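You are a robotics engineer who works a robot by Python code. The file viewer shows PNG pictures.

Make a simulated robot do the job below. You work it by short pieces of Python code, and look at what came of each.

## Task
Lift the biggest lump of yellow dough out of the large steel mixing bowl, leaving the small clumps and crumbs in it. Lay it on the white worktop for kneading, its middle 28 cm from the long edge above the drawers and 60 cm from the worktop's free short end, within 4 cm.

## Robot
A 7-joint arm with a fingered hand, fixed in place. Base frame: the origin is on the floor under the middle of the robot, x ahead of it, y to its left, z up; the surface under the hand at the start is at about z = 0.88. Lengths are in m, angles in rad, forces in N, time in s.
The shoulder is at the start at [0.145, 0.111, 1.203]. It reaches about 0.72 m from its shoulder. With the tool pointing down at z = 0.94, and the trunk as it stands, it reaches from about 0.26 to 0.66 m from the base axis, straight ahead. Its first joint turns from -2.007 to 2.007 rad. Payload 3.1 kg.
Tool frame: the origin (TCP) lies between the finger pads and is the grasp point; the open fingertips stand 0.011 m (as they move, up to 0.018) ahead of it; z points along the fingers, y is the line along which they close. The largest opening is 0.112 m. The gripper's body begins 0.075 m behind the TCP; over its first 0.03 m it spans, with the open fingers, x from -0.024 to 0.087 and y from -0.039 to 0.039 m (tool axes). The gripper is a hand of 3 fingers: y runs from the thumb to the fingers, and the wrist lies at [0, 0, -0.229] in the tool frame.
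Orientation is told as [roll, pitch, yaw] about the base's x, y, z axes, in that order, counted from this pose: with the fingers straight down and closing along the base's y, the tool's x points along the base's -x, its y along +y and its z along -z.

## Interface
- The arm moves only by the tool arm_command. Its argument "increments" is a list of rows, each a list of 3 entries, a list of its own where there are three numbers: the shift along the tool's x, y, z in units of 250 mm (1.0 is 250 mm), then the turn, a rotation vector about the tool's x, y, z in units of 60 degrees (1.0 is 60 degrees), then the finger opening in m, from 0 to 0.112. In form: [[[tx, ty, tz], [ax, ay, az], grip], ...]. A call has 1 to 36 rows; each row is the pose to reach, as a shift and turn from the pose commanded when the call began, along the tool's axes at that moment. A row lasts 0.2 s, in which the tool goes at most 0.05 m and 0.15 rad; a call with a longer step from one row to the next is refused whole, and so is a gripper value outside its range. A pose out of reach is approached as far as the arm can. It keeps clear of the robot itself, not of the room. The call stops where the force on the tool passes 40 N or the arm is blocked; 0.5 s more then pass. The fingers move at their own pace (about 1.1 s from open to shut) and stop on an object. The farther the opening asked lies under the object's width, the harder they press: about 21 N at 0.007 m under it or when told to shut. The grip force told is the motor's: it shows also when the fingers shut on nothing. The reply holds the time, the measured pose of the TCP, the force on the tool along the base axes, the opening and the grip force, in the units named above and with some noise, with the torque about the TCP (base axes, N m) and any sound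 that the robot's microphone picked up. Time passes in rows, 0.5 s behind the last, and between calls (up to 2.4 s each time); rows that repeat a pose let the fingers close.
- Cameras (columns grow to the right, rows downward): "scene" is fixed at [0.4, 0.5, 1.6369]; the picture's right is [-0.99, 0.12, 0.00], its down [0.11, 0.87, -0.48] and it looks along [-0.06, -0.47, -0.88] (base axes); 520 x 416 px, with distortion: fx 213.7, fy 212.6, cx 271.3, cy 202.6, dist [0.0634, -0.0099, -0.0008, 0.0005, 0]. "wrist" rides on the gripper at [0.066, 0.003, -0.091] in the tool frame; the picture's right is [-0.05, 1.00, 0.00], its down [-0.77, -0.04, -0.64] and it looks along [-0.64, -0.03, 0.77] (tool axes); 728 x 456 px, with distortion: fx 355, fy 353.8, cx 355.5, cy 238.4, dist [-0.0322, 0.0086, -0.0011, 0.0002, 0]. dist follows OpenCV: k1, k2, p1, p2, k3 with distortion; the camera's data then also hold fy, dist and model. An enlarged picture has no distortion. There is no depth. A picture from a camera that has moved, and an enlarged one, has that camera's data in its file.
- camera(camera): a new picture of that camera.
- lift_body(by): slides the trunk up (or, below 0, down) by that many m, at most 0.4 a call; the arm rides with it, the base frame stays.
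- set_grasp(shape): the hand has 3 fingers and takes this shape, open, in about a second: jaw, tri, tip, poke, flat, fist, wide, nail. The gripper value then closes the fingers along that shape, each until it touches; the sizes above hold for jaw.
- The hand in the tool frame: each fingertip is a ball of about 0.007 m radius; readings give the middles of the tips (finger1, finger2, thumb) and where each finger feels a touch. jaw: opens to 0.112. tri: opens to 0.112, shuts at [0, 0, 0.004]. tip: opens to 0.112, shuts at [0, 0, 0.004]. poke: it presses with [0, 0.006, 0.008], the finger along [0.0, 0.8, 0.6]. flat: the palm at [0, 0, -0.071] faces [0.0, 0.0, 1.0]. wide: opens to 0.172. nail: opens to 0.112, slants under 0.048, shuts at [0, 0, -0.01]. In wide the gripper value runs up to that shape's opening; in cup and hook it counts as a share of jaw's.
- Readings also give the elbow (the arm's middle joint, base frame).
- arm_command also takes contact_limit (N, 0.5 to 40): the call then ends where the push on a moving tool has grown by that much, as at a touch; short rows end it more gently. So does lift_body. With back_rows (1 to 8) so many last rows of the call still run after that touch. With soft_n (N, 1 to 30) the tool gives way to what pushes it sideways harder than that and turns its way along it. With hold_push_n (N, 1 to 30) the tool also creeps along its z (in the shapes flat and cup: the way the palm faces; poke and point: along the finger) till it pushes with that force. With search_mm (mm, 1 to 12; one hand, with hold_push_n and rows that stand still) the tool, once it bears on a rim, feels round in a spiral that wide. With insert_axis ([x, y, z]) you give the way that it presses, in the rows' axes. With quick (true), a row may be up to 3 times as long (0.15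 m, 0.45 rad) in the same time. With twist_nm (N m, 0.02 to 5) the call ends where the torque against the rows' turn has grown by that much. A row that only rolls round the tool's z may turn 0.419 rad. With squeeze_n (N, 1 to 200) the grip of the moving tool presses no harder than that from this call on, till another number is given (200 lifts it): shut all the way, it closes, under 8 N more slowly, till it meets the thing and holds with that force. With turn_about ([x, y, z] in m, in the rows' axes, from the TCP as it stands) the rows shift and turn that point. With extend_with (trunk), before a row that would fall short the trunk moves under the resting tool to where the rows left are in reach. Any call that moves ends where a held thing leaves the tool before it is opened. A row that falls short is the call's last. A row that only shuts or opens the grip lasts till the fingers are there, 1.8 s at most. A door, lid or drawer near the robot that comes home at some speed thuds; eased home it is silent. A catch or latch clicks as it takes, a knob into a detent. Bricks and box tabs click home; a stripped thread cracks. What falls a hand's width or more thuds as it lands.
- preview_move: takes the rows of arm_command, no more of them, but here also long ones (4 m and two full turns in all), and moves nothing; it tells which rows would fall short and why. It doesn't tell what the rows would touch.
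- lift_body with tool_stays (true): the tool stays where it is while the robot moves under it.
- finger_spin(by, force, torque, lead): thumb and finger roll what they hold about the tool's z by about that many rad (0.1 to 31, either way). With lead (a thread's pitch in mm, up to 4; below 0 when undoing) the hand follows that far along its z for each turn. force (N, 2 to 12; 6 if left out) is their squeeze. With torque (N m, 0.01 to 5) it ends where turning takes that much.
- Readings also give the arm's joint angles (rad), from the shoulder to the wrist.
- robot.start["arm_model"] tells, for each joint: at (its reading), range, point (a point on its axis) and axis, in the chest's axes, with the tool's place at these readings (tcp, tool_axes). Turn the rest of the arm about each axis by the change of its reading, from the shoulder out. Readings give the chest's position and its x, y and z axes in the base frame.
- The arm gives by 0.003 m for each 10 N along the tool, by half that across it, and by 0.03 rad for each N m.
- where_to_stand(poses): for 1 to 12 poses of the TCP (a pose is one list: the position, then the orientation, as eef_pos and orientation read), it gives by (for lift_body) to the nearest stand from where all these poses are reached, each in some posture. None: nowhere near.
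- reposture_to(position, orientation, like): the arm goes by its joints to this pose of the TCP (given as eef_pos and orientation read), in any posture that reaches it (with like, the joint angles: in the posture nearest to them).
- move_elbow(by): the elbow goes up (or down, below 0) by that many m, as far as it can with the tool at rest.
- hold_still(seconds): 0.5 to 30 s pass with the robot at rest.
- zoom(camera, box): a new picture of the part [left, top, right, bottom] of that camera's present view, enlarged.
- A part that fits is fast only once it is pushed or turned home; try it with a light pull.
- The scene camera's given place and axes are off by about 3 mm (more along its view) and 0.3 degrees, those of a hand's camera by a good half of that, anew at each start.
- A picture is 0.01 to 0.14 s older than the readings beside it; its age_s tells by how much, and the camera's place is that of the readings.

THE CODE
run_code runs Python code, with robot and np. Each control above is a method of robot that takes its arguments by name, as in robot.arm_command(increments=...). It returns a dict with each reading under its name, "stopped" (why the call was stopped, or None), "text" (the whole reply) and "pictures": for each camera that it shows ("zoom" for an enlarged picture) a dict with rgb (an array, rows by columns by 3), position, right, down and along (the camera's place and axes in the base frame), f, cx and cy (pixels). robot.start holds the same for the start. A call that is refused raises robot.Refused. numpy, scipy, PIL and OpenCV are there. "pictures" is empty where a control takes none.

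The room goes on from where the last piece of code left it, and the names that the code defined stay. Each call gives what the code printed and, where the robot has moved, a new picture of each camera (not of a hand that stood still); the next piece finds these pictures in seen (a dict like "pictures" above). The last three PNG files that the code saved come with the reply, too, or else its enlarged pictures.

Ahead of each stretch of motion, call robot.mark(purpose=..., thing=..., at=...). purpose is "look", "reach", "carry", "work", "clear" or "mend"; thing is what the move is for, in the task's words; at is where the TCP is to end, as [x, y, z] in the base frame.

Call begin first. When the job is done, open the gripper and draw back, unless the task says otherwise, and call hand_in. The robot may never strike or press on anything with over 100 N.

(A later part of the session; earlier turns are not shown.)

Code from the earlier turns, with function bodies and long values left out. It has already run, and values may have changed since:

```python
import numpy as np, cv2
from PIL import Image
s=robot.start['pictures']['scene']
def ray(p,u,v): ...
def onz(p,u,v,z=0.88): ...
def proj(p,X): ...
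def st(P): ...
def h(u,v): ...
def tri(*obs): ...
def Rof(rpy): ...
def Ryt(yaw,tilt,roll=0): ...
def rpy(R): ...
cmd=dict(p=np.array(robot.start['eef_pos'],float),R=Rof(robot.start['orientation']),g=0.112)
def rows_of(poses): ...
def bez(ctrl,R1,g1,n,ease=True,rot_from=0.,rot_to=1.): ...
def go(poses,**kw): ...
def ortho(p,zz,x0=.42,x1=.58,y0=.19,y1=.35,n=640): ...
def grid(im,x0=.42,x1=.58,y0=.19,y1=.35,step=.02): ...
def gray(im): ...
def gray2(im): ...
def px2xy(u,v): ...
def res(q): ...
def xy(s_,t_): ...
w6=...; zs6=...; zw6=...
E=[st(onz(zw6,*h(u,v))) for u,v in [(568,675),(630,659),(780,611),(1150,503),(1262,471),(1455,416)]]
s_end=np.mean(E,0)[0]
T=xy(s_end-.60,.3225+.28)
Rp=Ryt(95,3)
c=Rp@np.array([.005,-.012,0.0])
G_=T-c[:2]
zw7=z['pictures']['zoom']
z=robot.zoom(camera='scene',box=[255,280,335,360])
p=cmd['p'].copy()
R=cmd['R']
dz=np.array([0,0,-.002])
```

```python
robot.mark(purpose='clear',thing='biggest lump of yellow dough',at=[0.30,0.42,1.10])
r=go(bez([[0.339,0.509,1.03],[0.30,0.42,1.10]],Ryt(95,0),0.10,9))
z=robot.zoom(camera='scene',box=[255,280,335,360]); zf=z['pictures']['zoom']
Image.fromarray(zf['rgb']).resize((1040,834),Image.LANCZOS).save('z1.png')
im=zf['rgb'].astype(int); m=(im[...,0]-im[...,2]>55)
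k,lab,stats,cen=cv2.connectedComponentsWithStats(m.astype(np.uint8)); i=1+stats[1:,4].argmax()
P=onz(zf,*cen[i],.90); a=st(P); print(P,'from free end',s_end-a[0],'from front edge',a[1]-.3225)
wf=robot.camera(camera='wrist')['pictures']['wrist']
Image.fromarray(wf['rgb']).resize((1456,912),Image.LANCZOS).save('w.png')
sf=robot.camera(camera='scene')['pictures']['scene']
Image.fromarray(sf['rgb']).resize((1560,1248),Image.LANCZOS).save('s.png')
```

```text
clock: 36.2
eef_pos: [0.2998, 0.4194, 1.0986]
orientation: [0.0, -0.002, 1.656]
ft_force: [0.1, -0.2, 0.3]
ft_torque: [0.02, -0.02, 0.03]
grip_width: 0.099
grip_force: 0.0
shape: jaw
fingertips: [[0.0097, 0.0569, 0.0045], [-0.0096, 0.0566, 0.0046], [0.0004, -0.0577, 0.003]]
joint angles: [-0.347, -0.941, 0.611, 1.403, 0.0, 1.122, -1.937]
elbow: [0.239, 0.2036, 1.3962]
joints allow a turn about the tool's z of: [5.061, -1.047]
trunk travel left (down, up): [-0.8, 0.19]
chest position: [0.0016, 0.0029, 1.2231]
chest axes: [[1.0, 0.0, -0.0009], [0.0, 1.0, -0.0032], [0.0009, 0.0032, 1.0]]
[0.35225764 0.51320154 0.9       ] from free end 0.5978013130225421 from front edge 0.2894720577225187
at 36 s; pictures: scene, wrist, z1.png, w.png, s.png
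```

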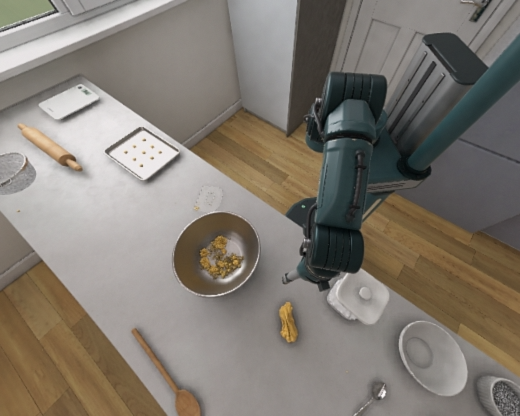

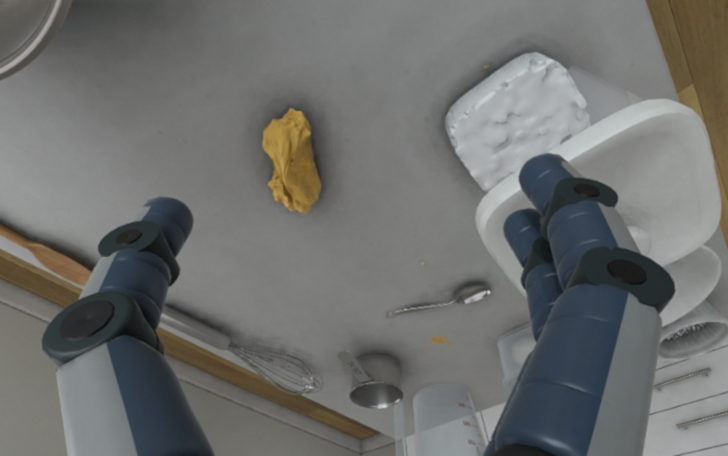

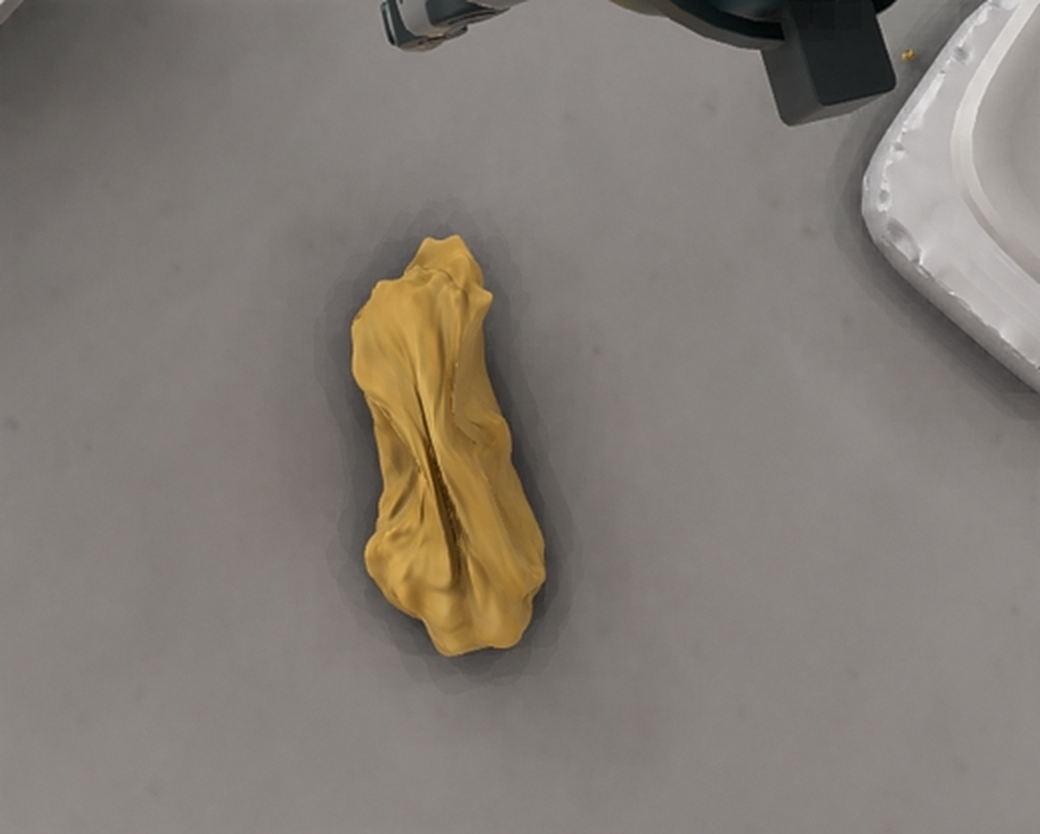

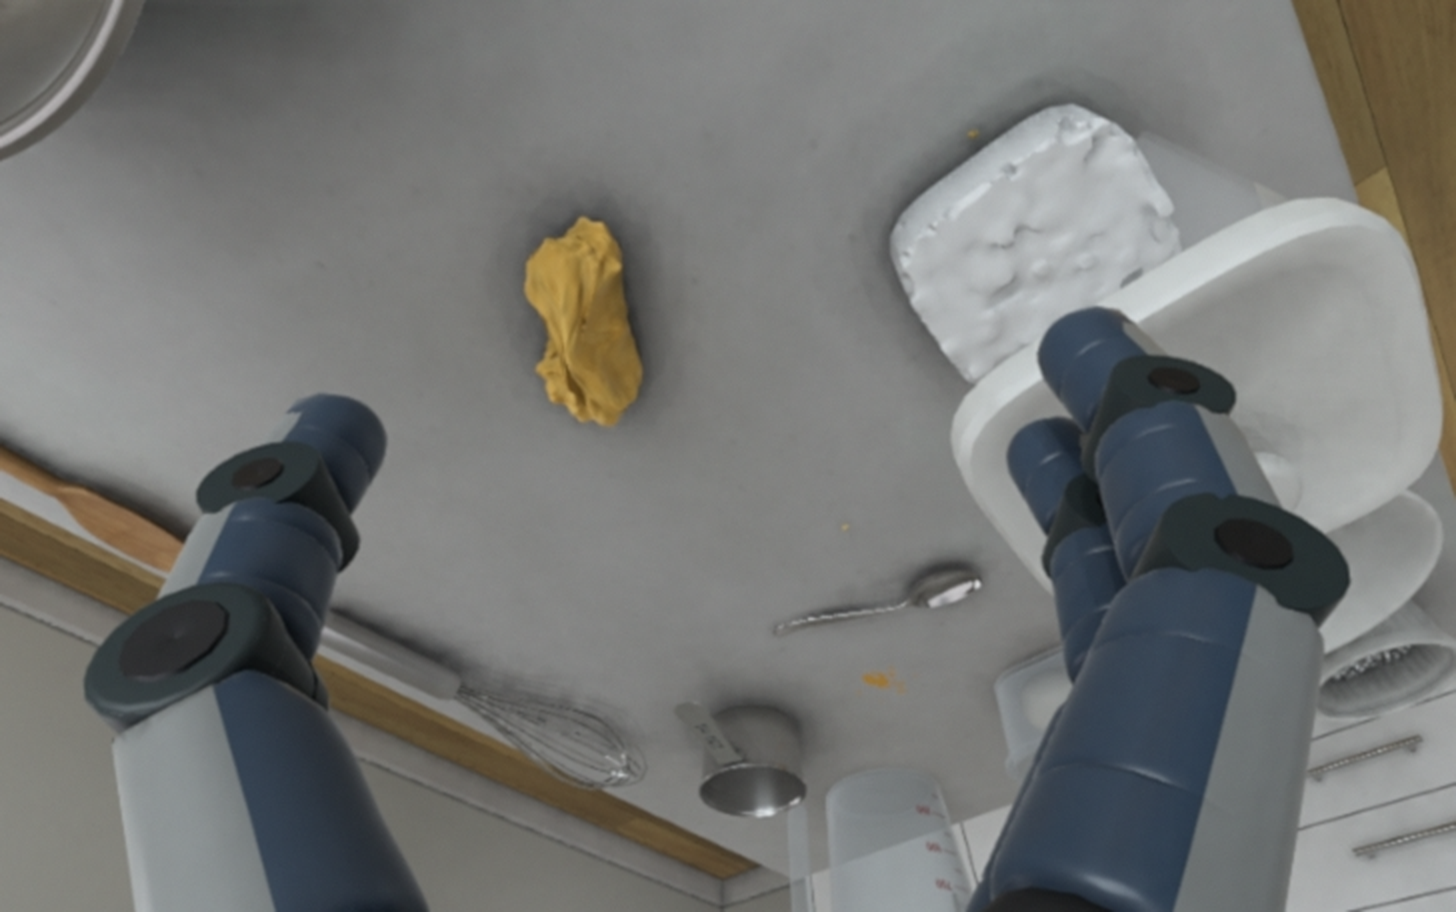

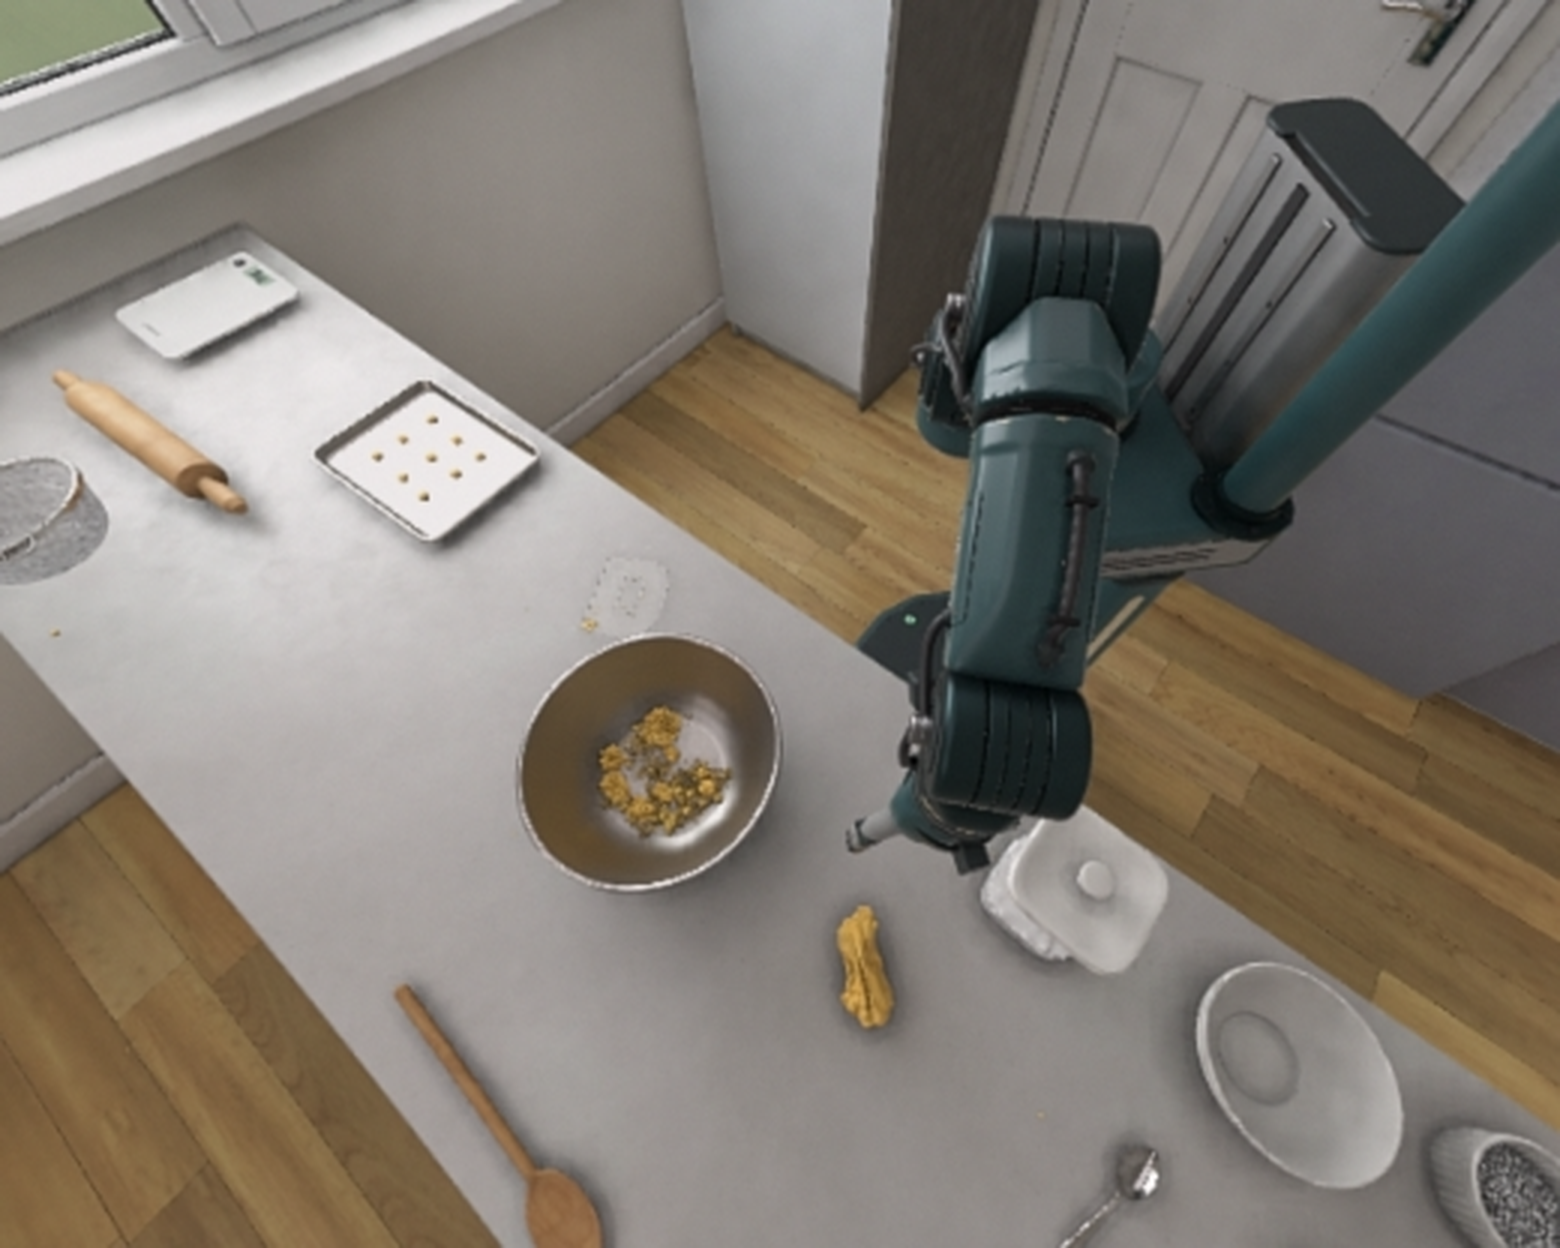

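```python
print('end, 2nd view',[st(onz(wf,*h(u,v))).round(3) for u,v in [(815,873),(962,823),(1010,806),(1318,712)]])
z=robot.zoom(camera='wrist',box=[380,245,500,365]); a=z['pictures']['zoom']['rgb']
Image.fromarray(a).resize((a.shape[1]*3//2,a.shape[0]*3//2)).save('z2.png')
tiles=[]
for box in ([0,160,130,264],[130,160,260,264],[60,250,190,354],[165,208,270,300],[190,312,320,416],[300,312,430,416]):
    a=robot.zoom(camera='scene',box=box)['pictures']['zoom']['rgb']; tiles.append(cv2.resize(a,(520,416)))
Image.fromarray(np.vstack([np.hstack(tiles[:3]),np.hstack(tiles[3:])])).save('z1.png')
print(onz(sf,18.7,210.7))
```

```text
end, 2nd view [array([0.706, 0.933]), array([0.709, 0.756]), array([0.709, 0.705]), array([0.737, 0.447])]
[1.28649721 0.0091457  0.88      ]
at 36 s; pictures: z2.png, z1.png
```

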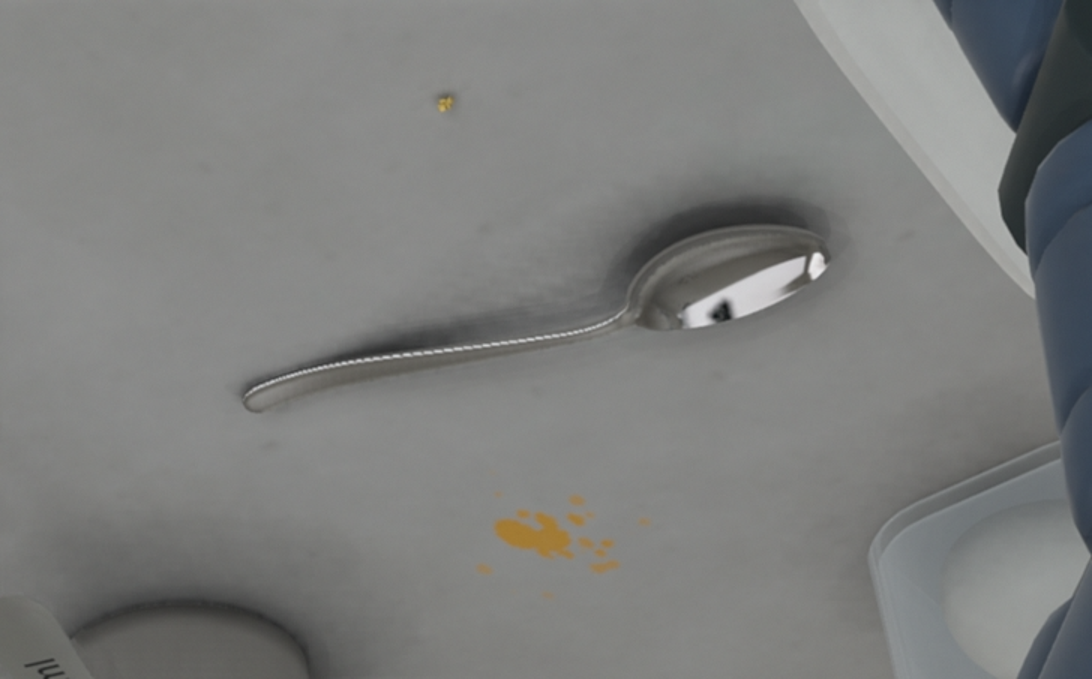

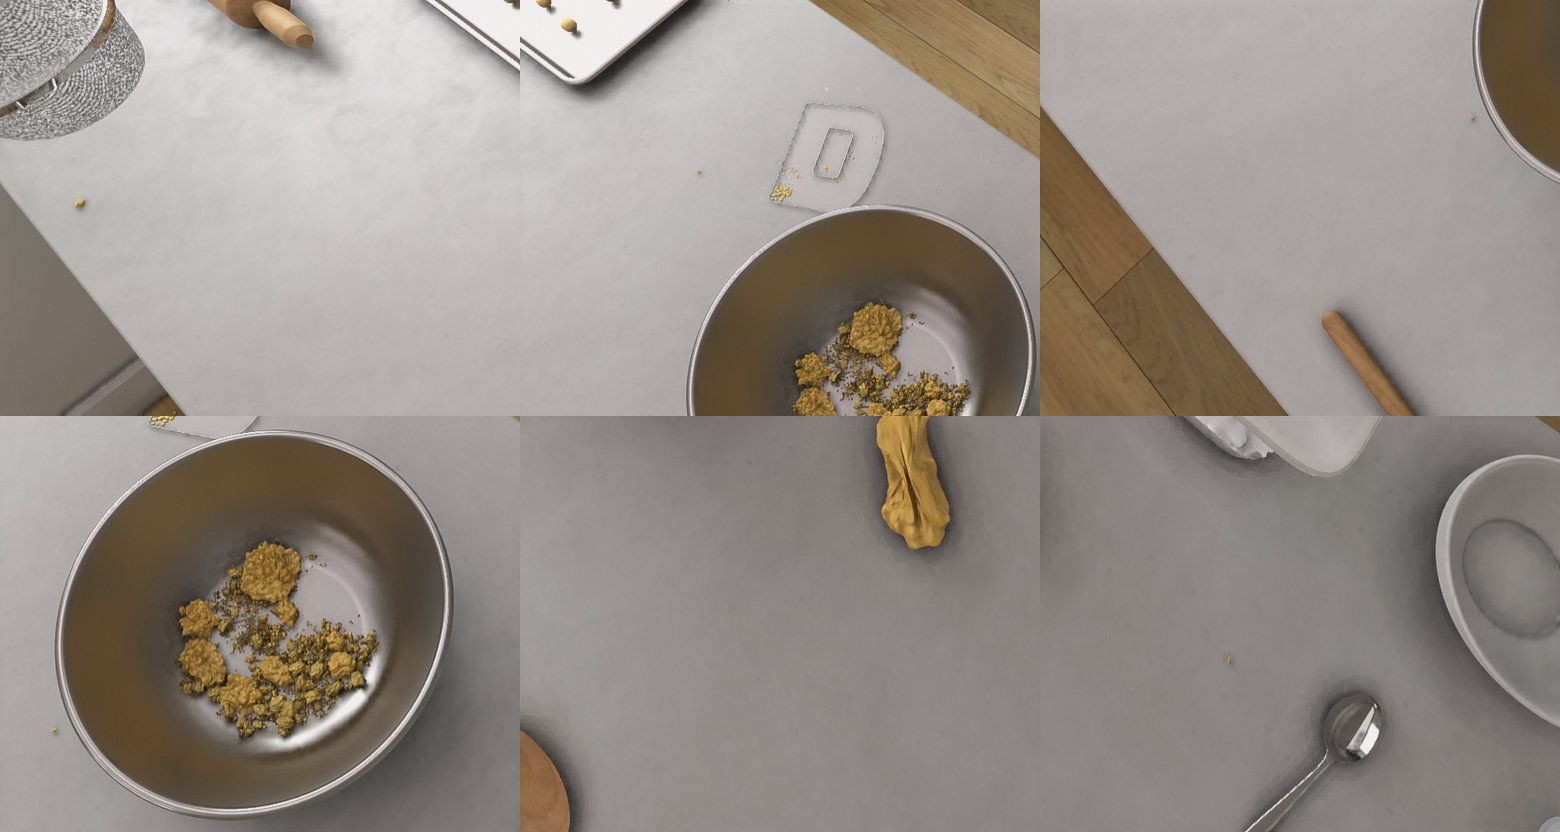

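Request:
hand_in()

```text
Handed in.
```

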